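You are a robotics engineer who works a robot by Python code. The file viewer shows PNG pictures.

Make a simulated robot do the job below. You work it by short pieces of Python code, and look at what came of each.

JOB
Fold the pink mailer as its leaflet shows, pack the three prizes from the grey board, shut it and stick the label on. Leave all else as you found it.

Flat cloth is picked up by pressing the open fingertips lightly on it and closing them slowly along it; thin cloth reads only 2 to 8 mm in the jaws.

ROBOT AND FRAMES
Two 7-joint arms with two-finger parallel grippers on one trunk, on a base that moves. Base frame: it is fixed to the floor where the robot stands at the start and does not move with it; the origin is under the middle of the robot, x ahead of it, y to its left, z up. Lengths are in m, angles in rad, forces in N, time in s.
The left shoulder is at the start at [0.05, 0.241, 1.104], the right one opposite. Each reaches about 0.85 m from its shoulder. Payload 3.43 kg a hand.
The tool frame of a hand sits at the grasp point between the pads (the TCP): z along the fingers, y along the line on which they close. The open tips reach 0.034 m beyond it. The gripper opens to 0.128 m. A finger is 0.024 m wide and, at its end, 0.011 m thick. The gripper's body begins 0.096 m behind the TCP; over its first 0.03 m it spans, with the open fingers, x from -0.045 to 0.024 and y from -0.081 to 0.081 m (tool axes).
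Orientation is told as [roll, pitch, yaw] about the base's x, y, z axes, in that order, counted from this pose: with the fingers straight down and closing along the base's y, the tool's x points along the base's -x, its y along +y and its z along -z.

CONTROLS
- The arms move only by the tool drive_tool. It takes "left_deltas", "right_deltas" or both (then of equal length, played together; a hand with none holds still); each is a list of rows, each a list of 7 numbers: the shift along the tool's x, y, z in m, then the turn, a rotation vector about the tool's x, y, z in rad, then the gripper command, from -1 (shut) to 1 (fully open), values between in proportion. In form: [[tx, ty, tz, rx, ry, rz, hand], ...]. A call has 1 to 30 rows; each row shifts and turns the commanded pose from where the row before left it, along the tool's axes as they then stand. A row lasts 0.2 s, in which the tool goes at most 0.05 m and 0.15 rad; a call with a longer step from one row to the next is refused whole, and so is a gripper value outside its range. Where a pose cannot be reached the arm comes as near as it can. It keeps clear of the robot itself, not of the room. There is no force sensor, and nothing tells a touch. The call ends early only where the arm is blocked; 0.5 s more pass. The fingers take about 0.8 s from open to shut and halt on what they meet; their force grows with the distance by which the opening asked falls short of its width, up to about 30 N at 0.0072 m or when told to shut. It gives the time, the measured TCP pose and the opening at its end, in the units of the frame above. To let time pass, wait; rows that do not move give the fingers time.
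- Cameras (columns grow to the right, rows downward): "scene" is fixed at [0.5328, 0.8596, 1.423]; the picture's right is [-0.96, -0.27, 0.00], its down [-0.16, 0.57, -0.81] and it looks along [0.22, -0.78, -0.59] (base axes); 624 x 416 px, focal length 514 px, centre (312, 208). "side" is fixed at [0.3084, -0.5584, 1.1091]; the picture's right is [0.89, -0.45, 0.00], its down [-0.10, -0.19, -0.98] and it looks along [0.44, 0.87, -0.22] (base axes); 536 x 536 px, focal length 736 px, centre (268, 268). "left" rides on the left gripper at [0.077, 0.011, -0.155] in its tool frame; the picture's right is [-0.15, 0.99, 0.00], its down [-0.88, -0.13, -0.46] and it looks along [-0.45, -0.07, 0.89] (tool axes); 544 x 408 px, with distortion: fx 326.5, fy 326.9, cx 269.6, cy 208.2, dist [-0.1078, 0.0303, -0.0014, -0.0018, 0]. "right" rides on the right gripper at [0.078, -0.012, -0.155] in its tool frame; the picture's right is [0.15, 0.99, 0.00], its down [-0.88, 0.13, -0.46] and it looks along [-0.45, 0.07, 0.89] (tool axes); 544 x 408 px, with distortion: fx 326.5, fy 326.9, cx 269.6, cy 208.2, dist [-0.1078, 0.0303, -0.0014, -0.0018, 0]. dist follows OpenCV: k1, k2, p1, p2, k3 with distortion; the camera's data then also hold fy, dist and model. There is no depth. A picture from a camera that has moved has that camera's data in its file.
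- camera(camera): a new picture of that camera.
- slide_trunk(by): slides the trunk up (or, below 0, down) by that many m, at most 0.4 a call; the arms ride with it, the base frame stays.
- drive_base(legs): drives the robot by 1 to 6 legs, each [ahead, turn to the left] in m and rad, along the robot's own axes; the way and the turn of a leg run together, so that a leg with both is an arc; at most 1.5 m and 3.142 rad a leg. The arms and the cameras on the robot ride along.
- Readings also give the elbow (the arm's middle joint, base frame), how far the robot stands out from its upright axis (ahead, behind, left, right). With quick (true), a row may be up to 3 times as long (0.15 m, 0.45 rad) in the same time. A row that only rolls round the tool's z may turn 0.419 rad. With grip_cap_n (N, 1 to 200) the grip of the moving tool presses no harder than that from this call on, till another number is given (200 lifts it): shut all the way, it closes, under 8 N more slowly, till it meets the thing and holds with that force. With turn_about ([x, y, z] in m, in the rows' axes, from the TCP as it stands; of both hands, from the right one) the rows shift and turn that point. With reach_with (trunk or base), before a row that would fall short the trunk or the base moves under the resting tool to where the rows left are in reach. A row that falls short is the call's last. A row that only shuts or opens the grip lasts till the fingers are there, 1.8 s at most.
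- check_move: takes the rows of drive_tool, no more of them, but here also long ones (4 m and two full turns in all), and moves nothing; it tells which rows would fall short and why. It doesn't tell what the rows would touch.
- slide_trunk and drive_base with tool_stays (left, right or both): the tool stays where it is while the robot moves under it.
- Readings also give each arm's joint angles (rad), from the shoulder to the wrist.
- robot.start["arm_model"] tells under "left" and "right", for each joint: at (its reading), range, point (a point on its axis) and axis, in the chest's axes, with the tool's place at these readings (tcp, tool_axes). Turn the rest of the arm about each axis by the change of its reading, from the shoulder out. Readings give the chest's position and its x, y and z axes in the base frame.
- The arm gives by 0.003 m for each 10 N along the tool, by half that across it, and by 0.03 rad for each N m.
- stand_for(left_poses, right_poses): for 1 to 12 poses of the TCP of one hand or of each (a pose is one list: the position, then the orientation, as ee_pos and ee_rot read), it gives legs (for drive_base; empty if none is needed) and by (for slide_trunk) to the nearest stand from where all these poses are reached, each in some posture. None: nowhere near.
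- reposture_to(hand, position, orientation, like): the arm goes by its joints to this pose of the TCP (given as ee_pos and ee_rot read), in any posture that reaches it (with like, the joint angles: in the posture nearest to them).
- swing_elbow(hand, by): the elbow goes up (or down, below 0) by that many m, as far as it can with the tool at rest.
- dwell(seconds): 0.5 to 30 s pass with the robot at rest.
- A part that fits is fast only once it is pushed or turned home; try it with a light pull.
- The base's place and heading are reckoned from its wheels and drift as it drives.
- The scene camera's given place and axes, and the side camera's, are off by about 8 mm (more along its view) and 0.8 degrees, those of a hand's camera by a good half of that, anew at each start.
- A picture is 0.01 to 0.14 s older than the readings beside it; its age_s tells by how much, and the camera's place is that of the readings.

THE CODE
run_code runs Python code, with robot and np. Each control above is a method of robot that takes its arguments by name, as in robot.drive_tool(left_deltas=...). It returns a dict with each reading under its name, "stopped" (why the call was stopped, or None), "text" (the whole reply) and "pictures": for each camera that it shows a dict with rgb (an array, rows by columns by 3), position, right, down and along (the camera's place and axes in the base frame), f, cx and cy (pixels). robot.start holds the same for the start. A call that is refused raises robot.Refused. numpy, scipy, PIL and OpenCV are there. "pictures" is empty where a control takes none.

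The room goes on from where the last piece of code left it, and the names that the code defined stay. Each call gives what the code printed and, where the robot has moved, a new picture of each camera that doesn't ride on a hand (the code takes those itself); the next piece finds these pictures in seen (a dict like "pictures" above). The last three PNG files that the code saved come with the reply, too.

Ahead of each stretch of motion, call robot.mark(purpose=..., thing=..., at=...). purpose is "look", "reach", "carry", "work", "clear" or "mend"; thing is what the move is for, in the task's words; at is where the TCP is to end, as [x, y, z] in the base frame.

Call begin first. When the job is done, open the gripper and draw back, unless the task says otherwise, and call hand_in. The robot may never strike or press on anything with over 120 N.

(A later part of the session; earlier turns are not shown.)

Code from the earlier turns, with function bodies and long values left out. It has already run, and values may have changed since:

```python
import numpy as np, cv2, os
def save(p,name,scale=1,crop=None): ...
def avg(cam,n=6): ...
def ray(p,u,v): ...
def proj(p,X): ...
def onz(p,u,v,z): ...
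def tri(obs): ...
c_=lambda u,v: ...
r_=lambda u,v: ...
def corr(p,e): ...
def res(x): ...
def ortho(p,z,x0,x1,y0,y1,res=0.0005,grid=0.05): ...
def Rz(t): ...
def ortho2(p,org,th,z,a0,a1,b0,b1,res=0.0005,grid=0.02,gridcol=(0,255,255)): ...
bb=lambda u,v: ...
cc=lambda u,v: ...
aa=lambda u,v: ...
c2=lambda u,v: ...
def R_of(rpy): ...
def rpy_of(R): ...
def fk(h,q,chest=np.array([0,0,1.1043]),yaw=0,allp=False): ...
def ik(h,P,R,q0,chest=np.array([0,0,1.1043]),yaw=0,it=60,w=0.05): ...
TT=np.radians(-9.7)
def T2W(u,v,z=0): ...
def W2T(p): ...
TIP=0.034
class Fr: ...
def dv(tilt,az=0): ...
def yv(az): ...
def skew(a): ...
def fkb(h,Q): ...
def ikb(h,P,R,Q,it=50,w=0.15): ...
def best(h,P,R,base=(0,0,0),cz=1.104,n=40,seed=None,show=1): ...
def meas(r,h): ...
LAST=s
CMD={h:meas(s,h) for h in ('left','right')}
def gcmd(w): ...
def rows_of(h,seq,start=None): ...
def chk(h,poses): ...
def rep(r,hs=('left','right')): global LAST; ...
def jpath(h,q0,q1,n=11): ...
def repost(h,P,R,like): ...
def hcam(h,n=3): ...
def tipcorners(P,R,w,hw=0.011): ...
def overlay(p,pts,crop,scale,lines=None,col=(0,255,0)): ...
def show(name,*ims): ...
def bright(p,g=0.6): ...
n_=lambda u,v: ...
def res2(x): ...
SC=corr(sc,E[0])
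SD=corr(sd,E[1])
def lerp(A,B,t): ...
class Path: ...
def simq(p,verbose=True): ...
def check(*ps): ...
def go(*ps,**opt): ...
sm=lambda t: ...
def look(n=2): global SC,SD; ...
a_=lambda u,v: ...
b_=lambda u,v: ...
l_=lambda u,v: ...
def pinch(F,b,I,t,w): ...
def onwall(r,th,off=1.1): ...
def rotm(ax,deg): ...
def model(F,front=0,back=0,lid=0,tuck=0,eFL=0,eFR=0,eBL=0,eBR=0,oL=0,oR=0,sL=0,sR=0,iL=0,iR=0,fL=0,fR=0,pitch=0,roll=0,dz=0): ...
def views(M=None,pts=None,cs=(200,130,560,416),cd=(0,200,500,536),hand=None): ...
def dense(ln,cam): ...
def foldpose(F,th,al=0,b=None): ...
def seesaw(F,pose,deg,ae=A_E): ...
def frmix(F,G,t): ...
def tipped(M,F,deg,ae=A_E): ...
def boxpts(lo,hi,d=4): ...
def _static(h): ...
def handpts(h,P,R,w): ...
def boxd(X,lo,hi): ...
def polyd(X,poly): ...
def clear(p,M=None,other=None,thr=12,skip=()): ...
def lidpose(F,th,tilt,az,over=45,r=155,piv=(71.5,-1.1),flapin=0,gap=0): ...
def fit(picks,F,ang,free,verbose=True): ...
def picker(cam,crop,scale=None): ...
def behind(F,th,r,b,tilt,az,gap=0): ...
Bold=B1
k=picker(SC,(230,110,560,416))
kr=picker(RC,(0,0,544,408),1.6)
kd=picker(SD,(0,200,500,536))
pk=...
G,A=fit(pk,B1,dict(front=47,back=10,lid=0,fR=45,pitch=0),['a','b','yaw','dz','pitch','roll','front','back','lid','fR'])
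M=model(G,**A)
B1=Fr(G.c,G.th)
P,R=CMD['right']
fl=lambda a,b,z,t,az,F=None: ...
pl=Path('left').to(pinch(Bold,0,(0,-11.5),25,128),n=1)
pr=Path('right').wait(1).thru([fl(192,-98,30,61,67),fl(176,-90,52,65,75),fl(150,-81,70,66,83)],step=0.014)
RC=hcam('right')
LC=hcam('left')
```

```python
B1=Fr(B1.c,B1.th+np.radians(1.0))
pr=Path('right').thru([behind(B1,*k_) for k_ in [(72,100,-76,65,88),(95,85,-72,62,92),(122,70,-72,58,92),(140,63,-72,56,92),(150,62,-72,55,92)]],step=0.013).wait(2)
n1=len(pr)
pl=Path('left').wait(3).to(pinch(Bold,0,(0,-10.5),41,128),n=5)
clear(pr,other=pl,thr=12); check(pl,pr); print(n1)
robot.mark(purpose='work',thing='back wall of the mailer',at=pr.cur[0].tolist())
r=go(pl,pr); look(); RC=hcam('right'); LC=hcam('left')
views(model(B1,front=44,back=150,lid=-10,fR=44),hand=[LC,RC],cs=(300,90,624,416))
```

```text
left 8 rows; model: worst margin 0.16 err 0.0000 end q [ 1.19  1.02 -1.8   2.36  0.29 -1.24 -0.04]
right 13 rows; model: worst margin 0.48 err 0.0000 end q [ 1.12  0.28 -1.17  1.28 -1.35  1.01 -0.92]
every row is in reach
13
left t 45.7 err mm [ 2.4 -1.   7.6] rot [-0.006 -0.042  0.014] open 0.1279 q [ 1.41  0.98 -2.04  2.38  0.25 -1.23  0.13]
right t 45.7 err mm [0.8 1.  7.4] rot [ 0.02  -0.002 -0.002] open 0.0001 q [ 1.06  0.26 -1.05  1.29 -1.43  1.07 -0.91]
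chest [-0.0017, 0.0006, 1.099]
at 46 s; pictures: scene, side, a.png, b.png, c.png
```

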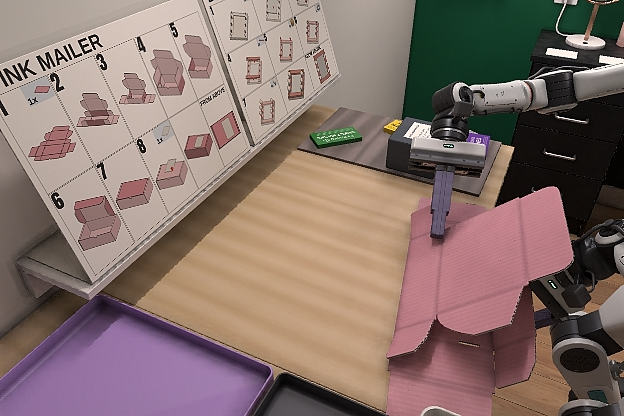

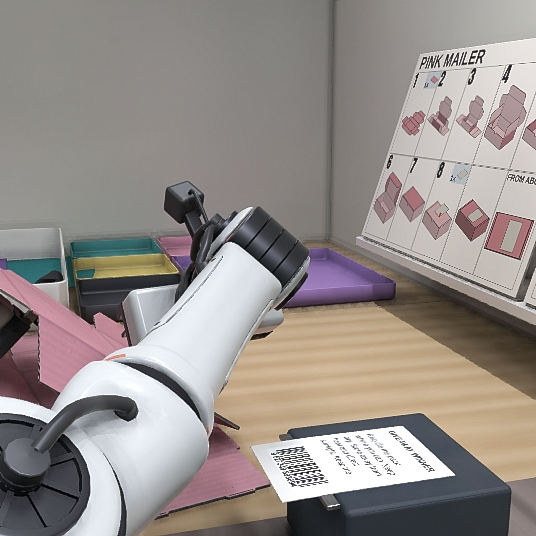

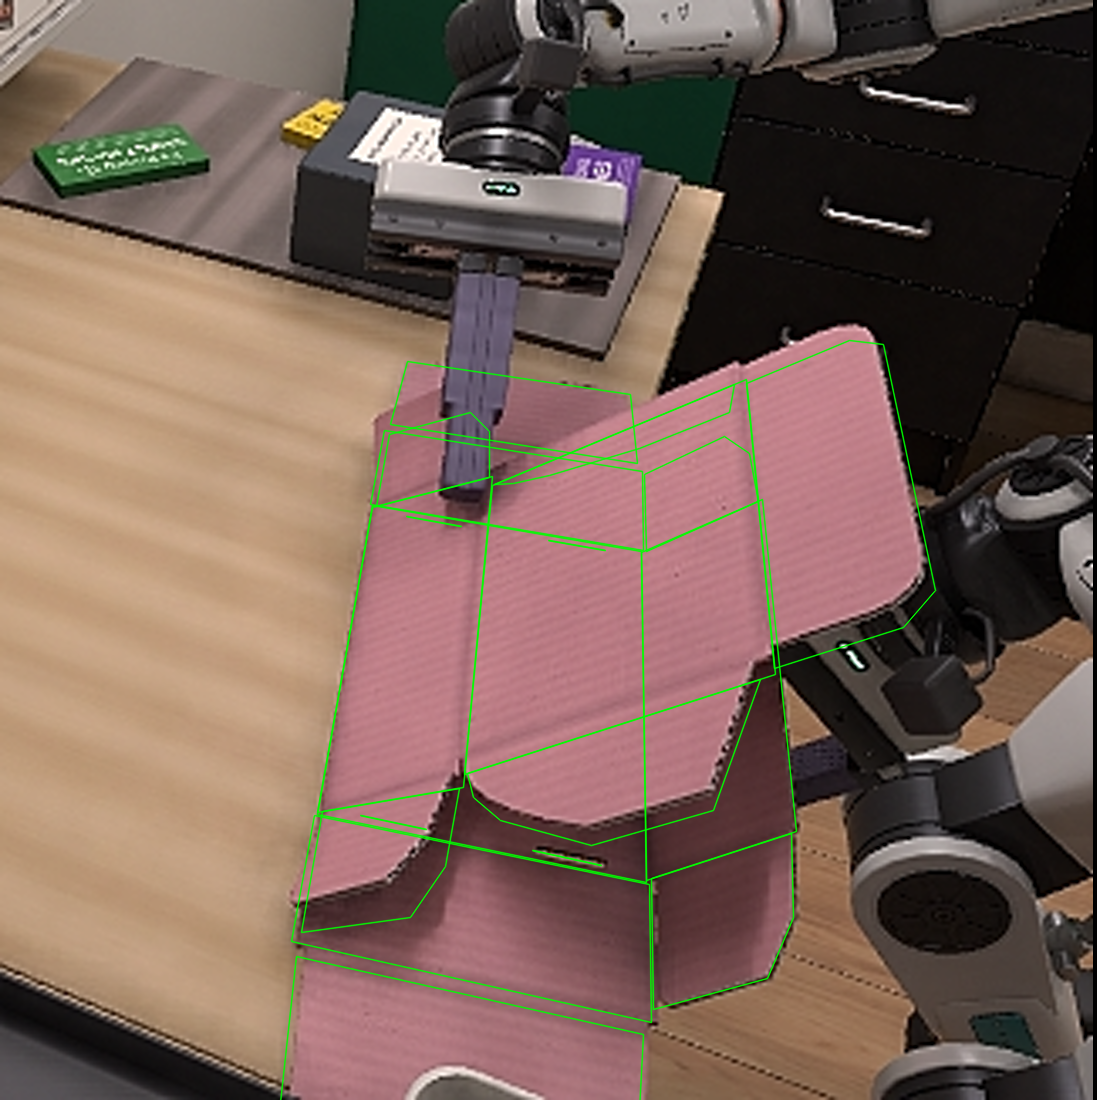

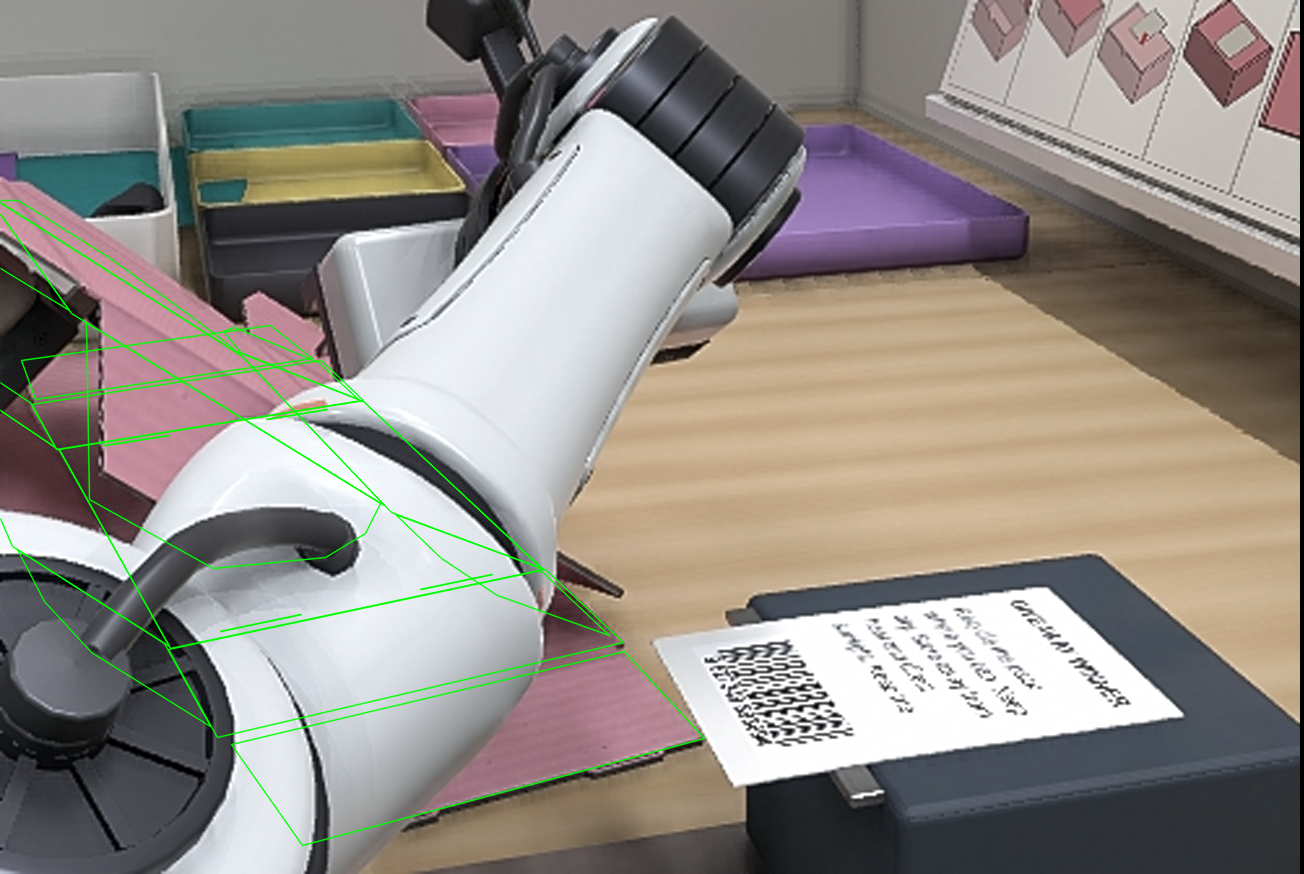

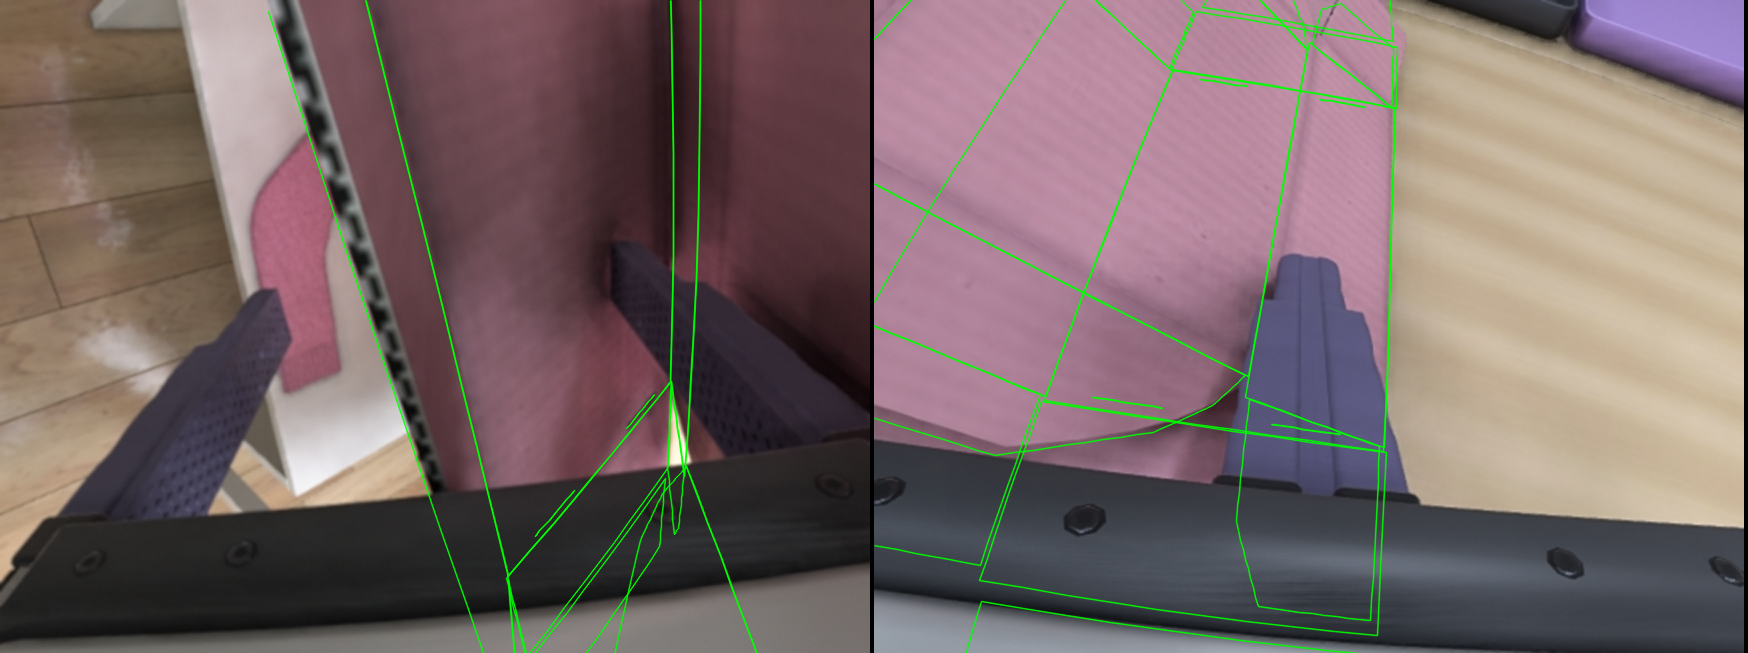

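```python
k=picker(SC,(300,90,624,416))
pk=[k(657,1008,'eFL',1),k(768,978,'eFL',2),k(465,768,'lid',1),k(497,476,'lid',0),k(738,361,'lid',3),k(771,648,'lid',2),k(712,789,'fL',4),k(585,826,'fL',3),k(318,815,'floor',2),k(292,902,'eBL',1),k(388,880,'eBL',2),k(650,882,'floor',1)]
G,A=fit(pk,B1,dict(front=44,back=145,lid=-5,eBL=-10),['a','b','yaw','front','back','lid','eBL'])
pr=Path('right').thru([behind(B1,*k_,gap=3) for k_ in [(135,62,-72,56,92),(110,60,-72,57,92),(85,56,-75,57,92),(66,56,-80,57,90)]],step=0.02).wait(3)
clear(pr,thr=12); check(pr)
robot.mark(purpose='work',thing='back wall of the mailer',at=pr.cur[0].tolist())
r=go(pr); look(); RC=hcam('right'); LC=hcam('left')
views(model(B1,front=44,back=80,lid=0,fR=44),hand=[LC,RC],cs=(260,60,620,416))
```

```text
{'a': -2.7, 'b': -0.9, 'yaw': -0.3, 'front': 45.3, 'back': 145.1, 'lid': -8.1, 'eBL': -13.7} res px [0.4 0.8 1.3 1.2 0.9 1.8 2.1 0.9 1.3 1.4 1.3 0.4]
right 8 rows; model: worst margin 0.46 err 0.0000 end q [ 1.2   0.07 -1.06  0.72 -1.25  1.15 -1.25]
every row is in reach
left t 47.7 err mm [ 2.4 -1.1  7.7] rot [-0.006 -0.042  0.014] open 0.1279 q [ 1.41  0.98 -2.04  2.38  0.25 -1.23  0.13]
right t 47.7 err mm [-1.8  0.7  2.4] rot [0.001 0.003 0.004] open 0.0001 q [ 1.17  0.06 -0.98  0.74 -1.33  1.17 -1.23]
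chest [-0.0014, 0.0006, 1.099]
at 48 s; pictures: scene, side, a.png, b.png, c.png
```

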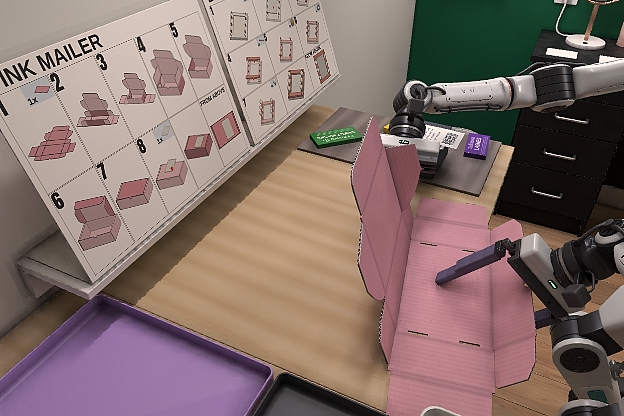

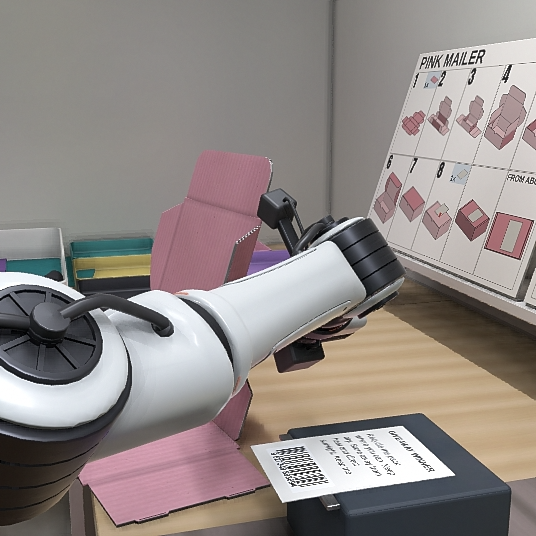

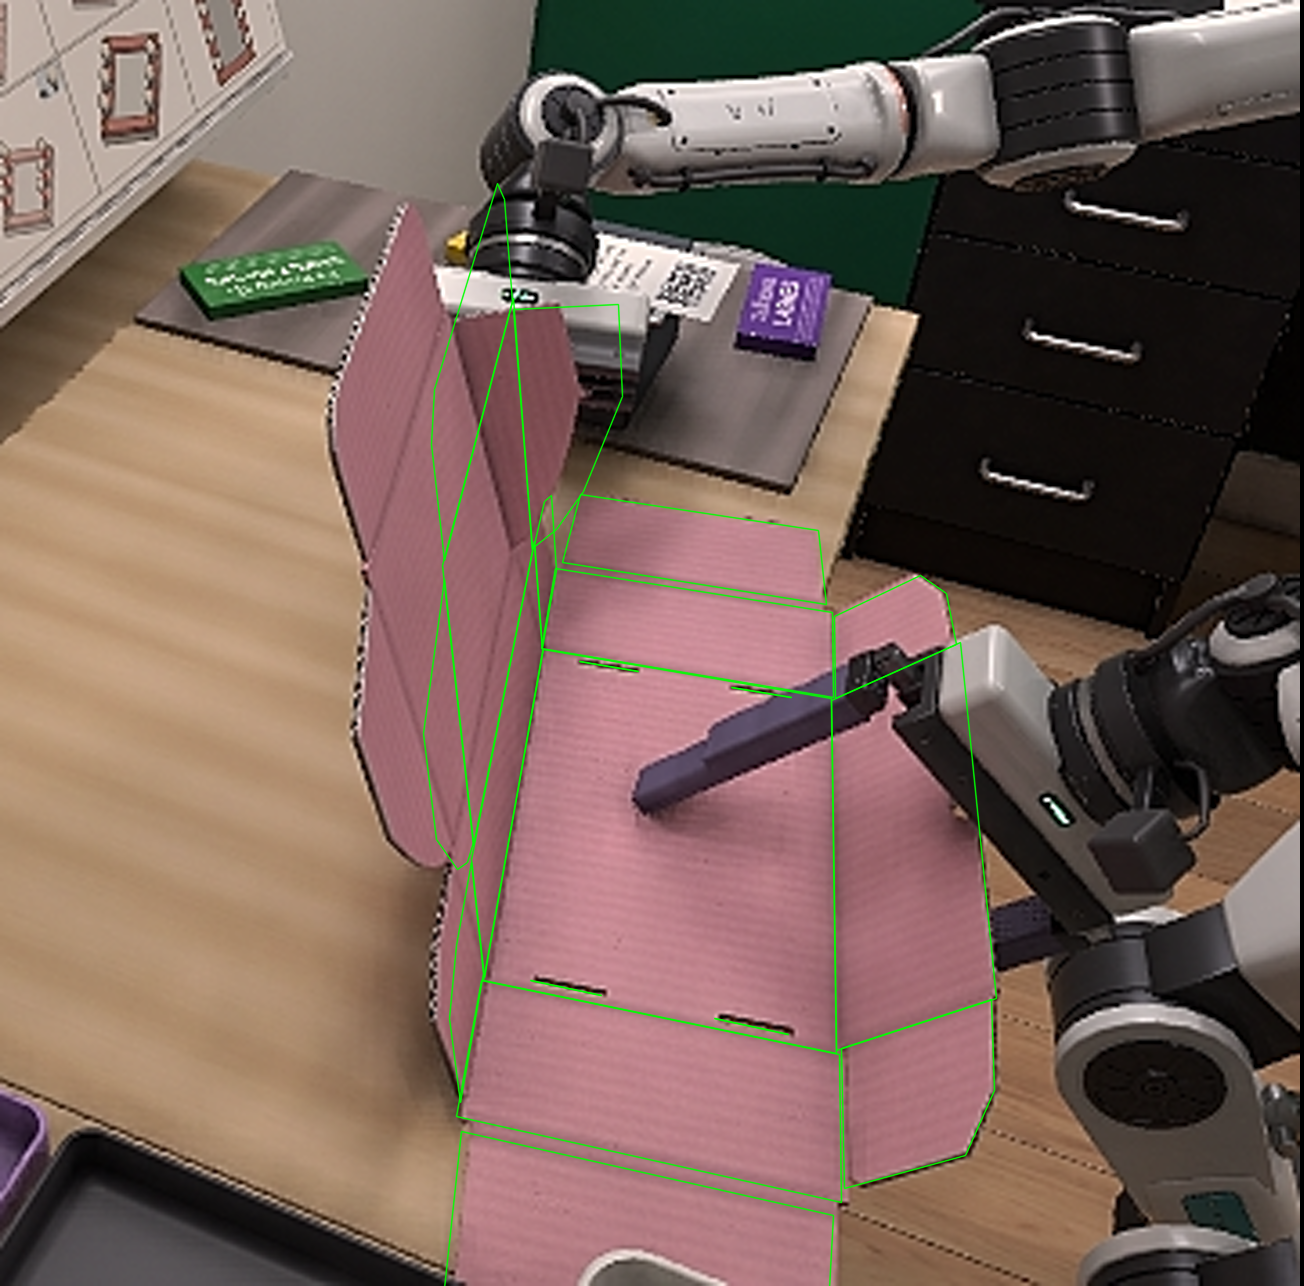

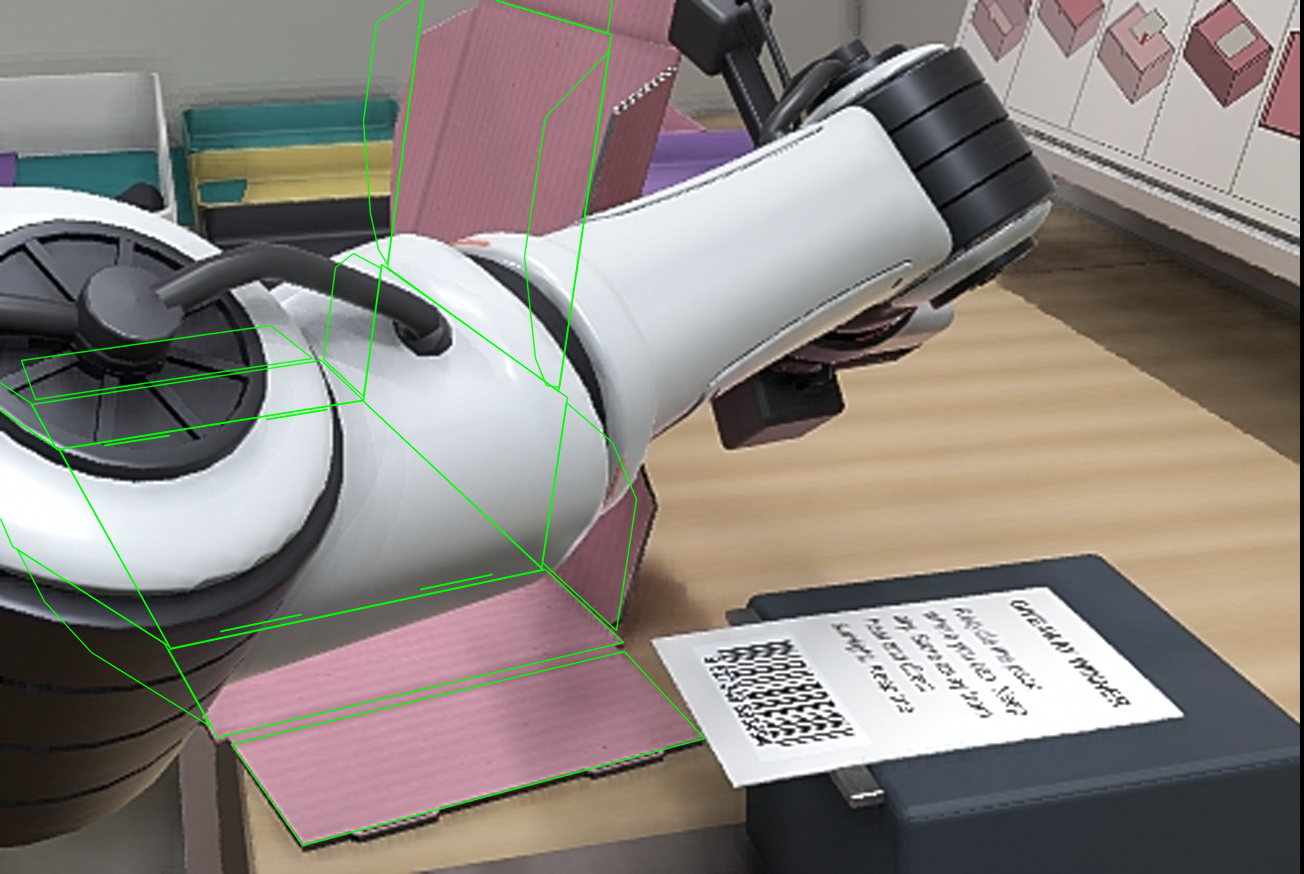

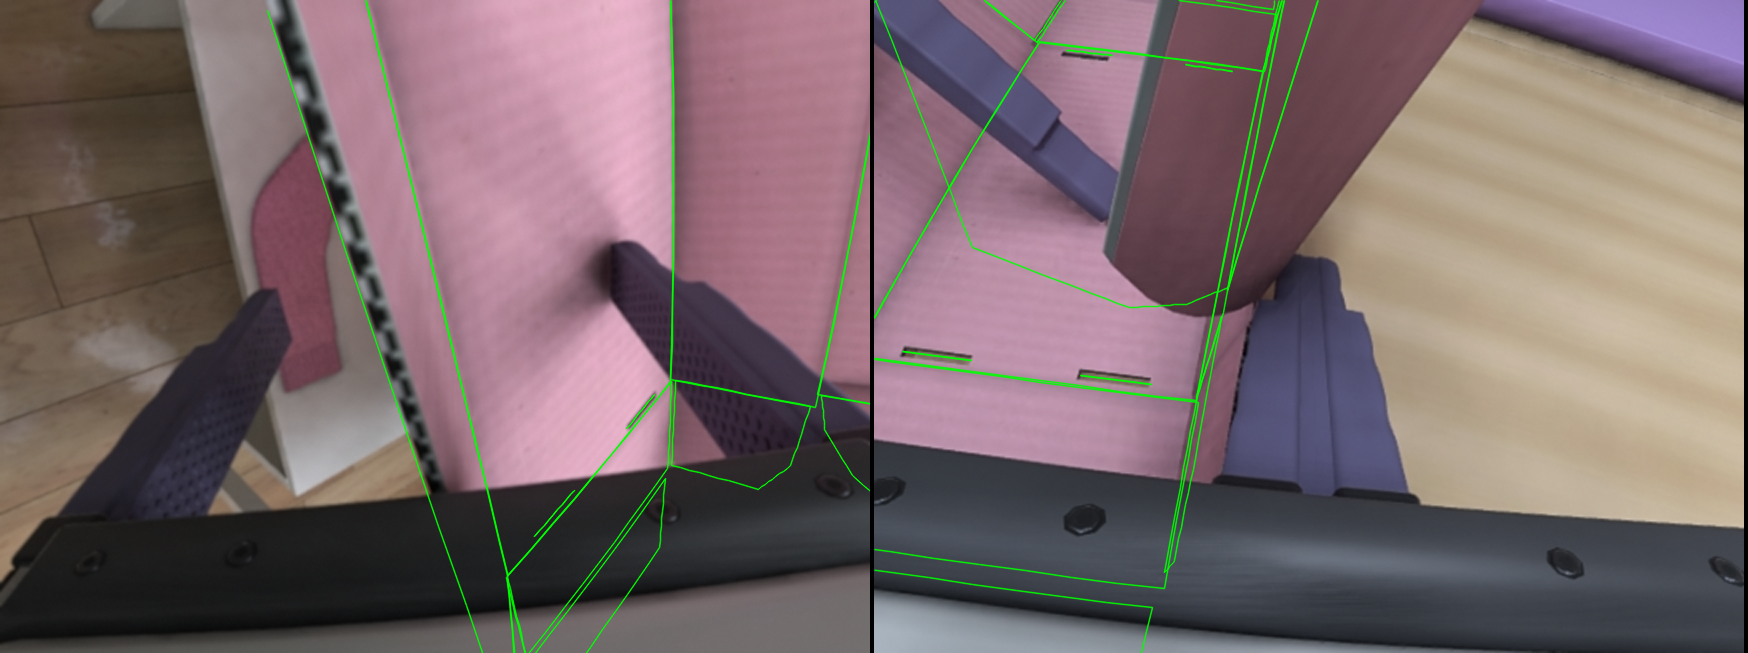

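```python
k=picker(SC,(260,60,620,416)); kd=picker(SD,(0,200,500,536))
pk=[k(843,1190,'eFL',1),k(967,1157,'eFL',2),k(449,860,'lid',1),k(512,548,'lid',0),k(450,315,'lid',3),k(364,570,'lid',2),k(355,738,'fL',4),k(557,305,'fR',4),k(484,981,'floor',2),k(542,649,'floor',3),k(838,1052,'floor',1),k(432,1015,'eBL',2),kd(655,507,'eBR',2),kd(615,110,'fR',4),kd(678,45,'lid',3),kd(422,37,'fL',4),kd(303,846,'iR',3),kd(703,740,'iR',2)]
G,A=fit(pk,B1,dict(front=44,back=71,lid=0,fR=44),['a','b','yaw','front','back','lid','fR','eBL','eBR'])
M=model(G,**A)
H=handpts('right',*meas(LAST,'right'),0)
for n in ('back','eBR','lid','fR'): print(n,[(k_,round(polyd(X,M[n]).min()*1000,1)) for k_,X in H.items() if k_[0]=='f'])
views(M,hand=[LC,RC],cs=(300,90,580,416))
```

```text
{'a': -0.4, 'b': 0.3, 'yaw': 0.1, 'front': 43.4, 'back': 71.6, 'lid': 0.4, 'fR': 42.9, 'eBL': 0.3, 'eBR': -0.6} res px [0.8 0.3 4.  1.1 3.1 0.2 1.  2.1 0.2 0.3 0.4 0.9 2.7 1.  1.  2.3 0.6 1. ]
back [('f+', np.float64(15.6)), ('f-', np.float64(-0.4))]
eBR [('f+', np.float64(16.3)), ('f-', np.float64(-0.7))]
lid [('f+', np.float64(11.7)), ('f-', np.float64(0.8))]
fR [('f+', np.float64(11.7)), ('f-', np.float64(-1.0))]
at 48 s; pictures: a.png, b.png, c.png
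```

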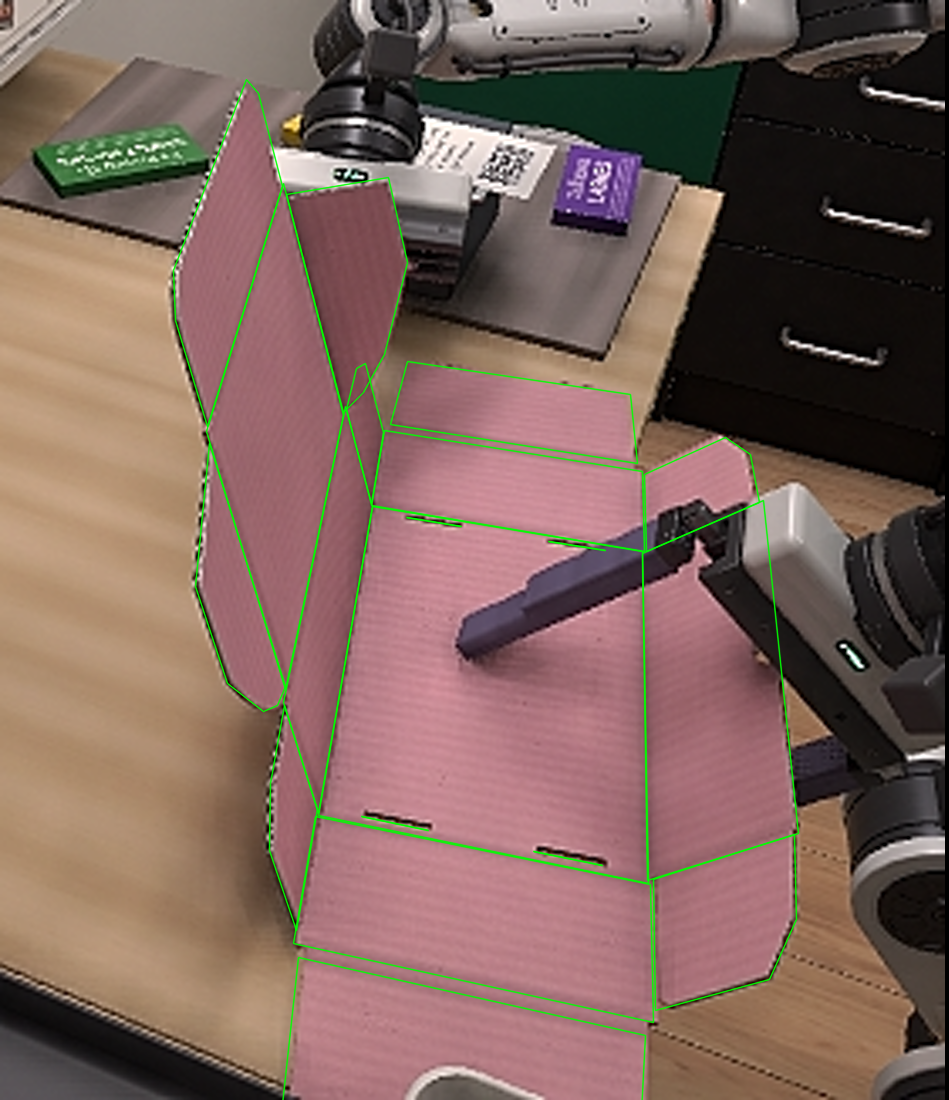

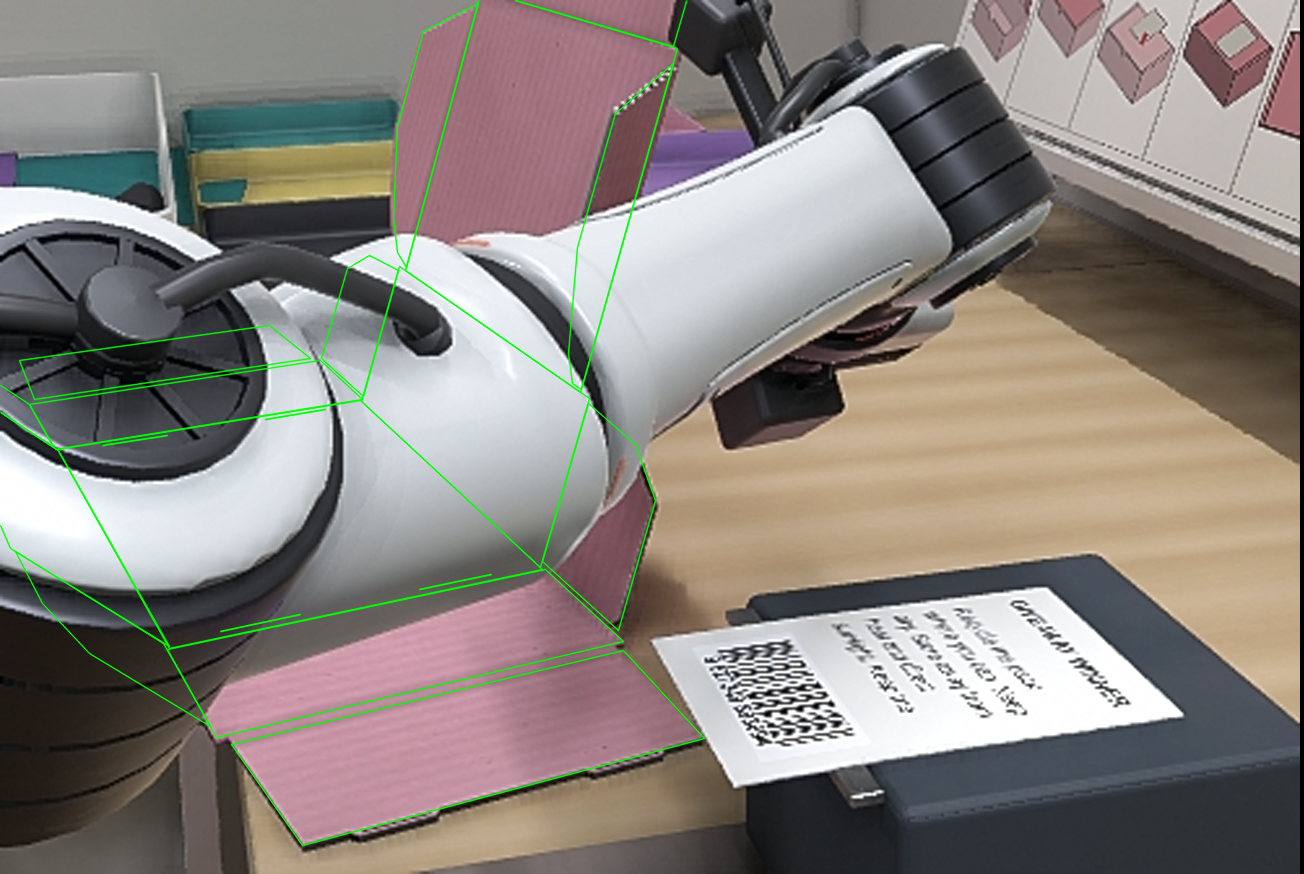

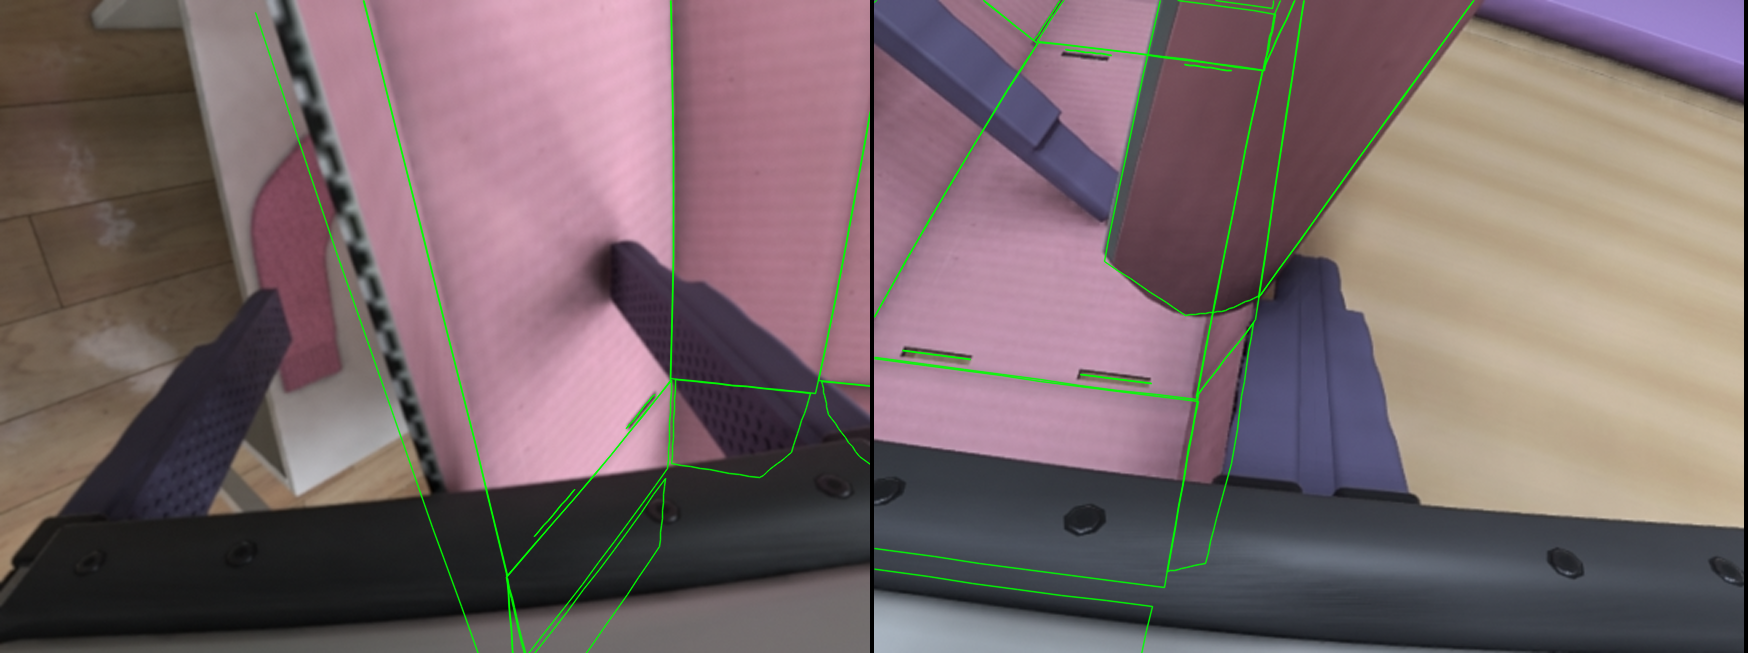

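```python
B1=G
pr=Path('right').thru([fl(130,-100,30,55,88),fl(134,-152,20,50,86)],step=0.02).wait(4)
clear(pr,model(B1,front=44,back=50,fR=43),thr=12); check(pr)
robot.mark(purpose='reach',thing='back right ear of the mailer',at=pr.cur[0].tolist())
r=go(pr); look(); RC=hcam('right'); LC=hcam('left')
views(model(B1,front=44,back=55,lid=0,fR=43),hand=[LC,RC],cs=(260,90,580,416))
```

```text
right ('f+', 'back') [(0, 5), (1, 12)]
   right ('f+', 'lid') [(0, 0)]
   right ('f+', 'eBR') [(0, 6)]
   right ('f+', 'fR') [(0, 0)]
   right ('f-', 'back') [(0, -1), (1, 2)]
   right ('f-', 'lid') [(0, -1), (1, 6)]
   right ('f-', 'eBR') [(0, -1), (1, -1), (2, -1), (3, 4), (4, 10), (5, 10), (6, 10), (7, 10), (8, 10)]
   right ('f-', 'fR') [(0, -1), (1, 7)]
right 9 rows; model: worst margin 0.45 err 0.0000 end q [ 1.23  0.17 -1.1   0.74 -1.3   1.18 -1.21]
every row is in reach
left t 49.6 err mm [ 2.4 -1.1  7.6] rot [-0.006 -0.042  0.014] open 0.1279 q [ 1.41  0.98 -2.04  2.38  0.25 -1.23  0.13]
right t 49.6 err mm [ 0.6  0.1 -0.4] rot [-0.001 -0.001 -0.   ] open 0.0001 q [ 1.2   0.16 -1.02  0.75 -1.38  1.2  -1.19]
chest [-0.0014, 0.0006, 1.099]
at 50 s; pictures: scene, side, a.png, b.png, c.png
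```

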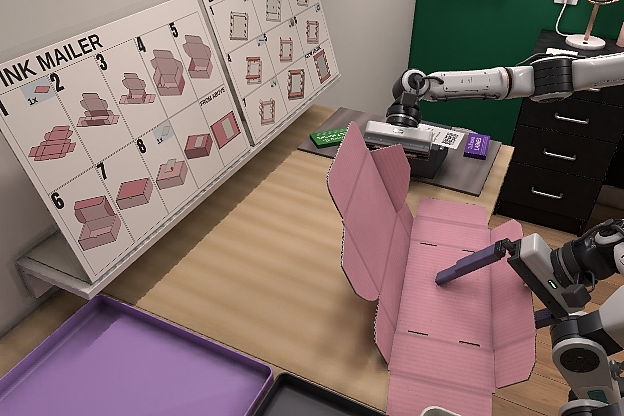

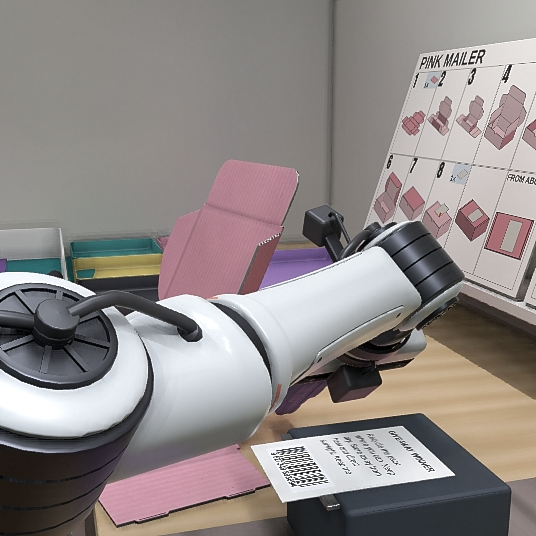

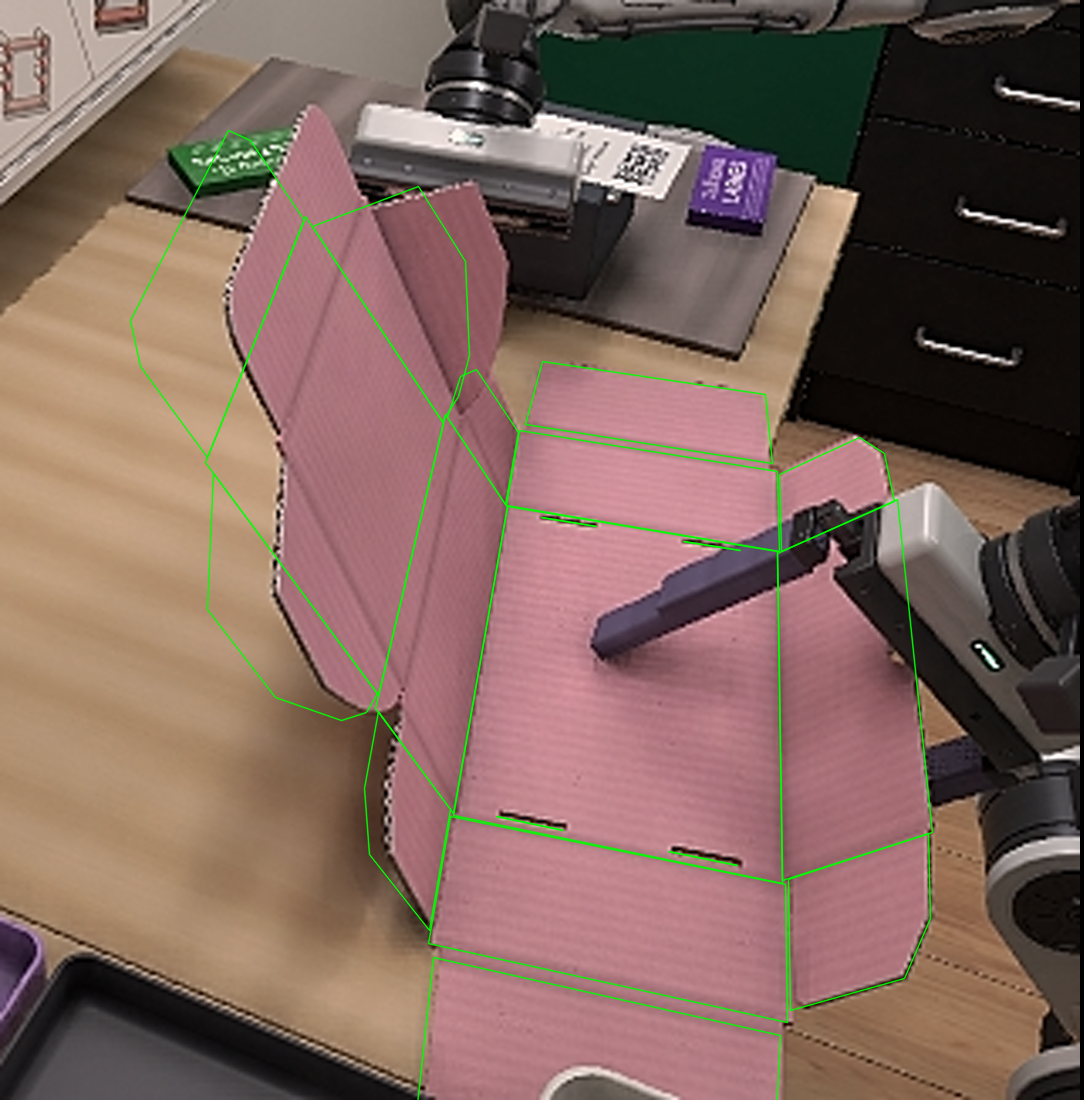

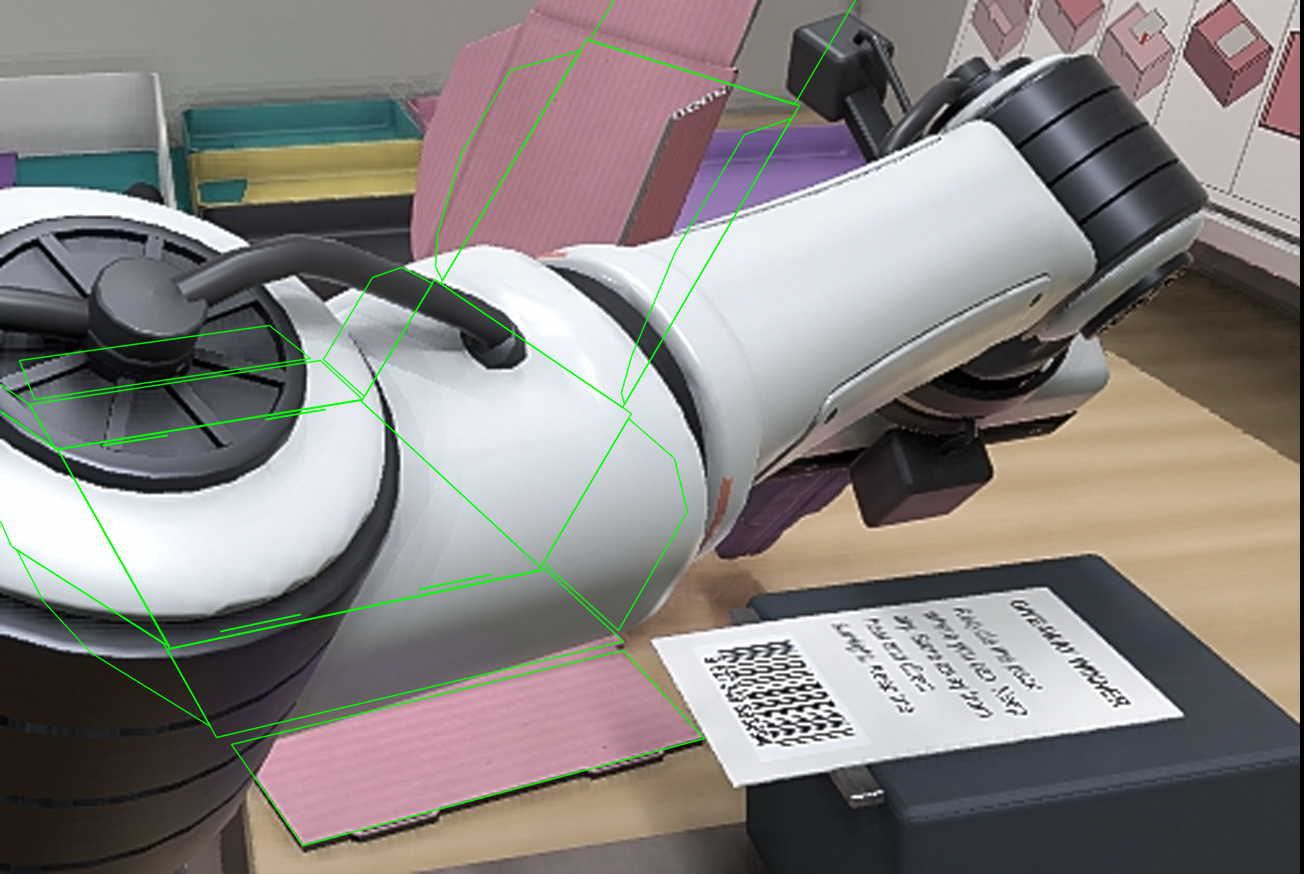

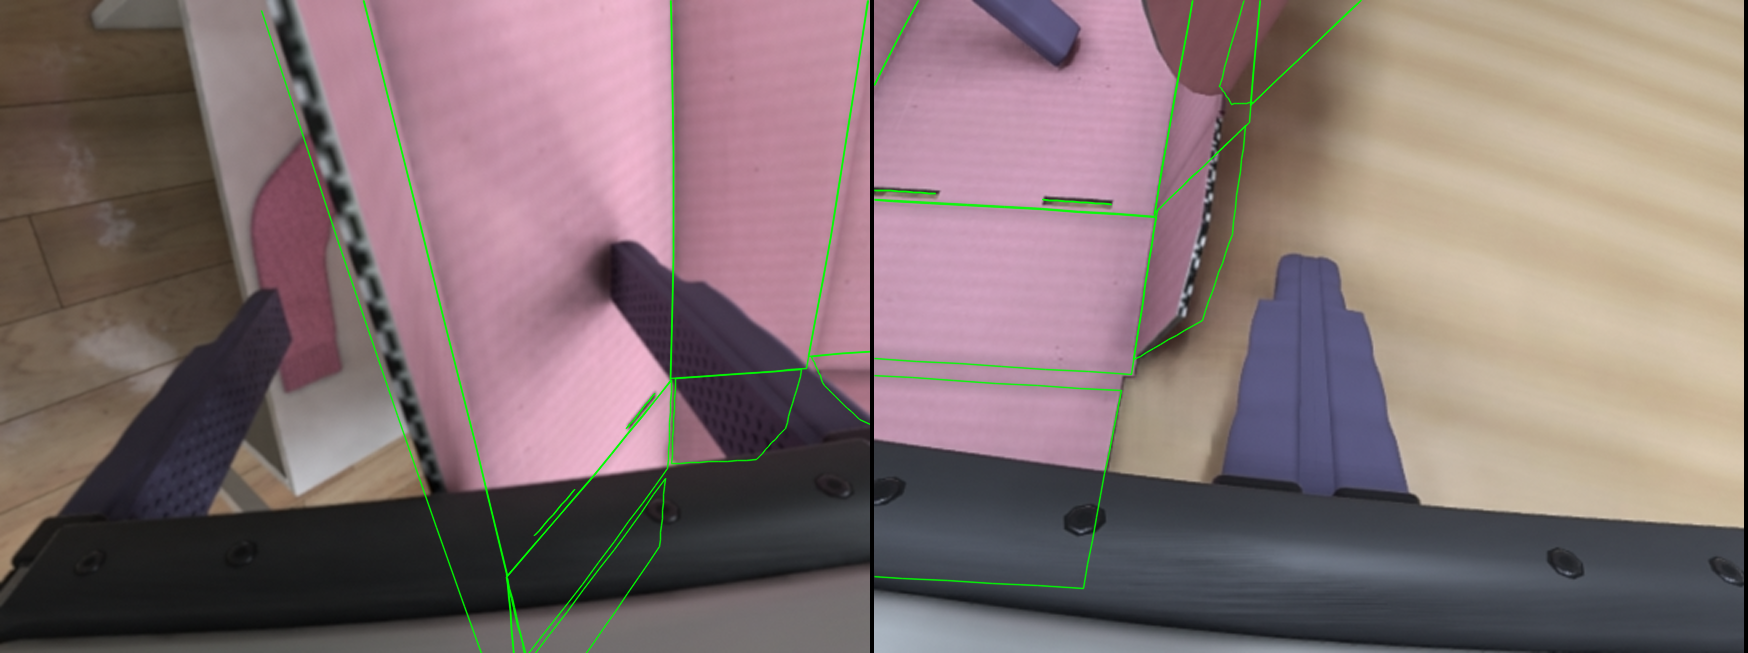

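```python
k=picker(SC,(260,90,580,416)); kd=picker(SD,(0,200,500,536))
pk=[k(402,692,'lid',1),k(462,414,'lid',0),k(363,200,'lid',3),k(279,434,'lid',2),k(276,594,'fL',4),k(474,183,'fR',4),k(453,816,'floor',2),k(507,506,'floor',3),k(783,883,'floor',1),k(388,848,'eBL',2),kd(670,118,'fR',4),kd(738,69,'lid',3),kd(463,48,'fL',4)]
G,A=fit(pk,B1,dict(front=44,back=64,lid=0,fR=43),['back','lid','fR'])
def earframe(fb,sg,th,e):
    "fb=-1 front, +1 back; sg=+1 left, -1 right"
    t,e=np.radians([th,e]); er=np.array([fb*np.cos(t),0,np.sin(t)]); n=np.array([-fb*np.sin(t),0,np.cos(t)]); o=np.array([0,sg,0.])
    return np.array([fb*71.5,sg*110.5,-1.1]),er,o*np.cos(e)+n*np.sin(e),o*np.sin(e)-n*np.cos(e)
def touch(F,C,m,d,y,gap=0):
    d=np.array(d,float); y=np.array(y,float); y=y-d*(y@d); y/=np.linalg.norm(y); x=np.cross(y,d)
    return F.tip(*(C+(12*abs(m@x)+9*abs(m@y)+1+gap)*m),d,y)
def earpose(F,fb,sg,th,e,r,s_,d,y,gap=0):
    H,er,u,m=earframe(fb,sg,th,e); return touch(F,H+r*er+s_*u,m,d,y,gap)
d_,y_=dv(50,86),-yv(86)
ps=[earpose(B1,1,-1,th,e,30,s_,d_,y_) for th,e,s_ in [(66,0,46),(74,25,48),(76,55,48),(72,85,46),(66,110,44),(62,128,44)]]
pr=Path('right').thru(ps,step=0.016).wait(1)
for P,R,w in pr.seq: print(np.round(B1.inv(P+TIP*R[:,2])),end=' ')
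print(); clear(pr,model(B1,front=44,back=66,fR=43),thr=10,skip=('eBR',)); check(pr)
robot.mark(purpose='work',thing='back right ear of the mailer',at=pr.cur[0].tolist())
r=go(pr); look(); RC=hcam('right'); LC=hcam('left')
views(model(B1,front=44,back=62,lid=0,fR=43,eBR=128),hand=[LC,RC],cs=(300,90,580,416))
```

```text
{'back': 64.2, 'lid': 0.1, 'fR': 44.4} res px [0.5 1.  1.8 2.2 1.4 1.6 0.2 0.1 0.2 0.9 1.1 1.  1.1]
[ 119. -154.   20.] [ 104. -156.   21.] [  89. -157.   24.] [  75. -159.   29.] [  61. -155.   33.] [  49. -146.   36.] [  42. -133.   39.] [  40. -119.   42.] [  44. -104.   44.] [ 50. -91.  44.] [ 50. -91.  44.] 
right 11 rows; model: worst margin 0.63 err 0.0000 end q [ 1.17  0.3  -1.19  1.3  -1.45  1.01 -0.76]
every row is in reach
left t 52.7 err mm [ 2.3 -1.2  7.7] rot [-0.006 -0.042  0.014] open 0.1279 q [ 1.41  0.98 -2.04  2.38  0.25 -1.23  0.13]
right t 52.7 err mm [ 1.2 -1.7  0.9] rot [ 0.001 -0.003 -0.002] open 0.0001 q [ 1.12  0.28 -1.11  1.31 -1.52  1.06 -0.75]
chest [-0.0015, 0.0005, 1.099]
at 53 s; pictures: scene, side, a.png, b.png, c.png
```

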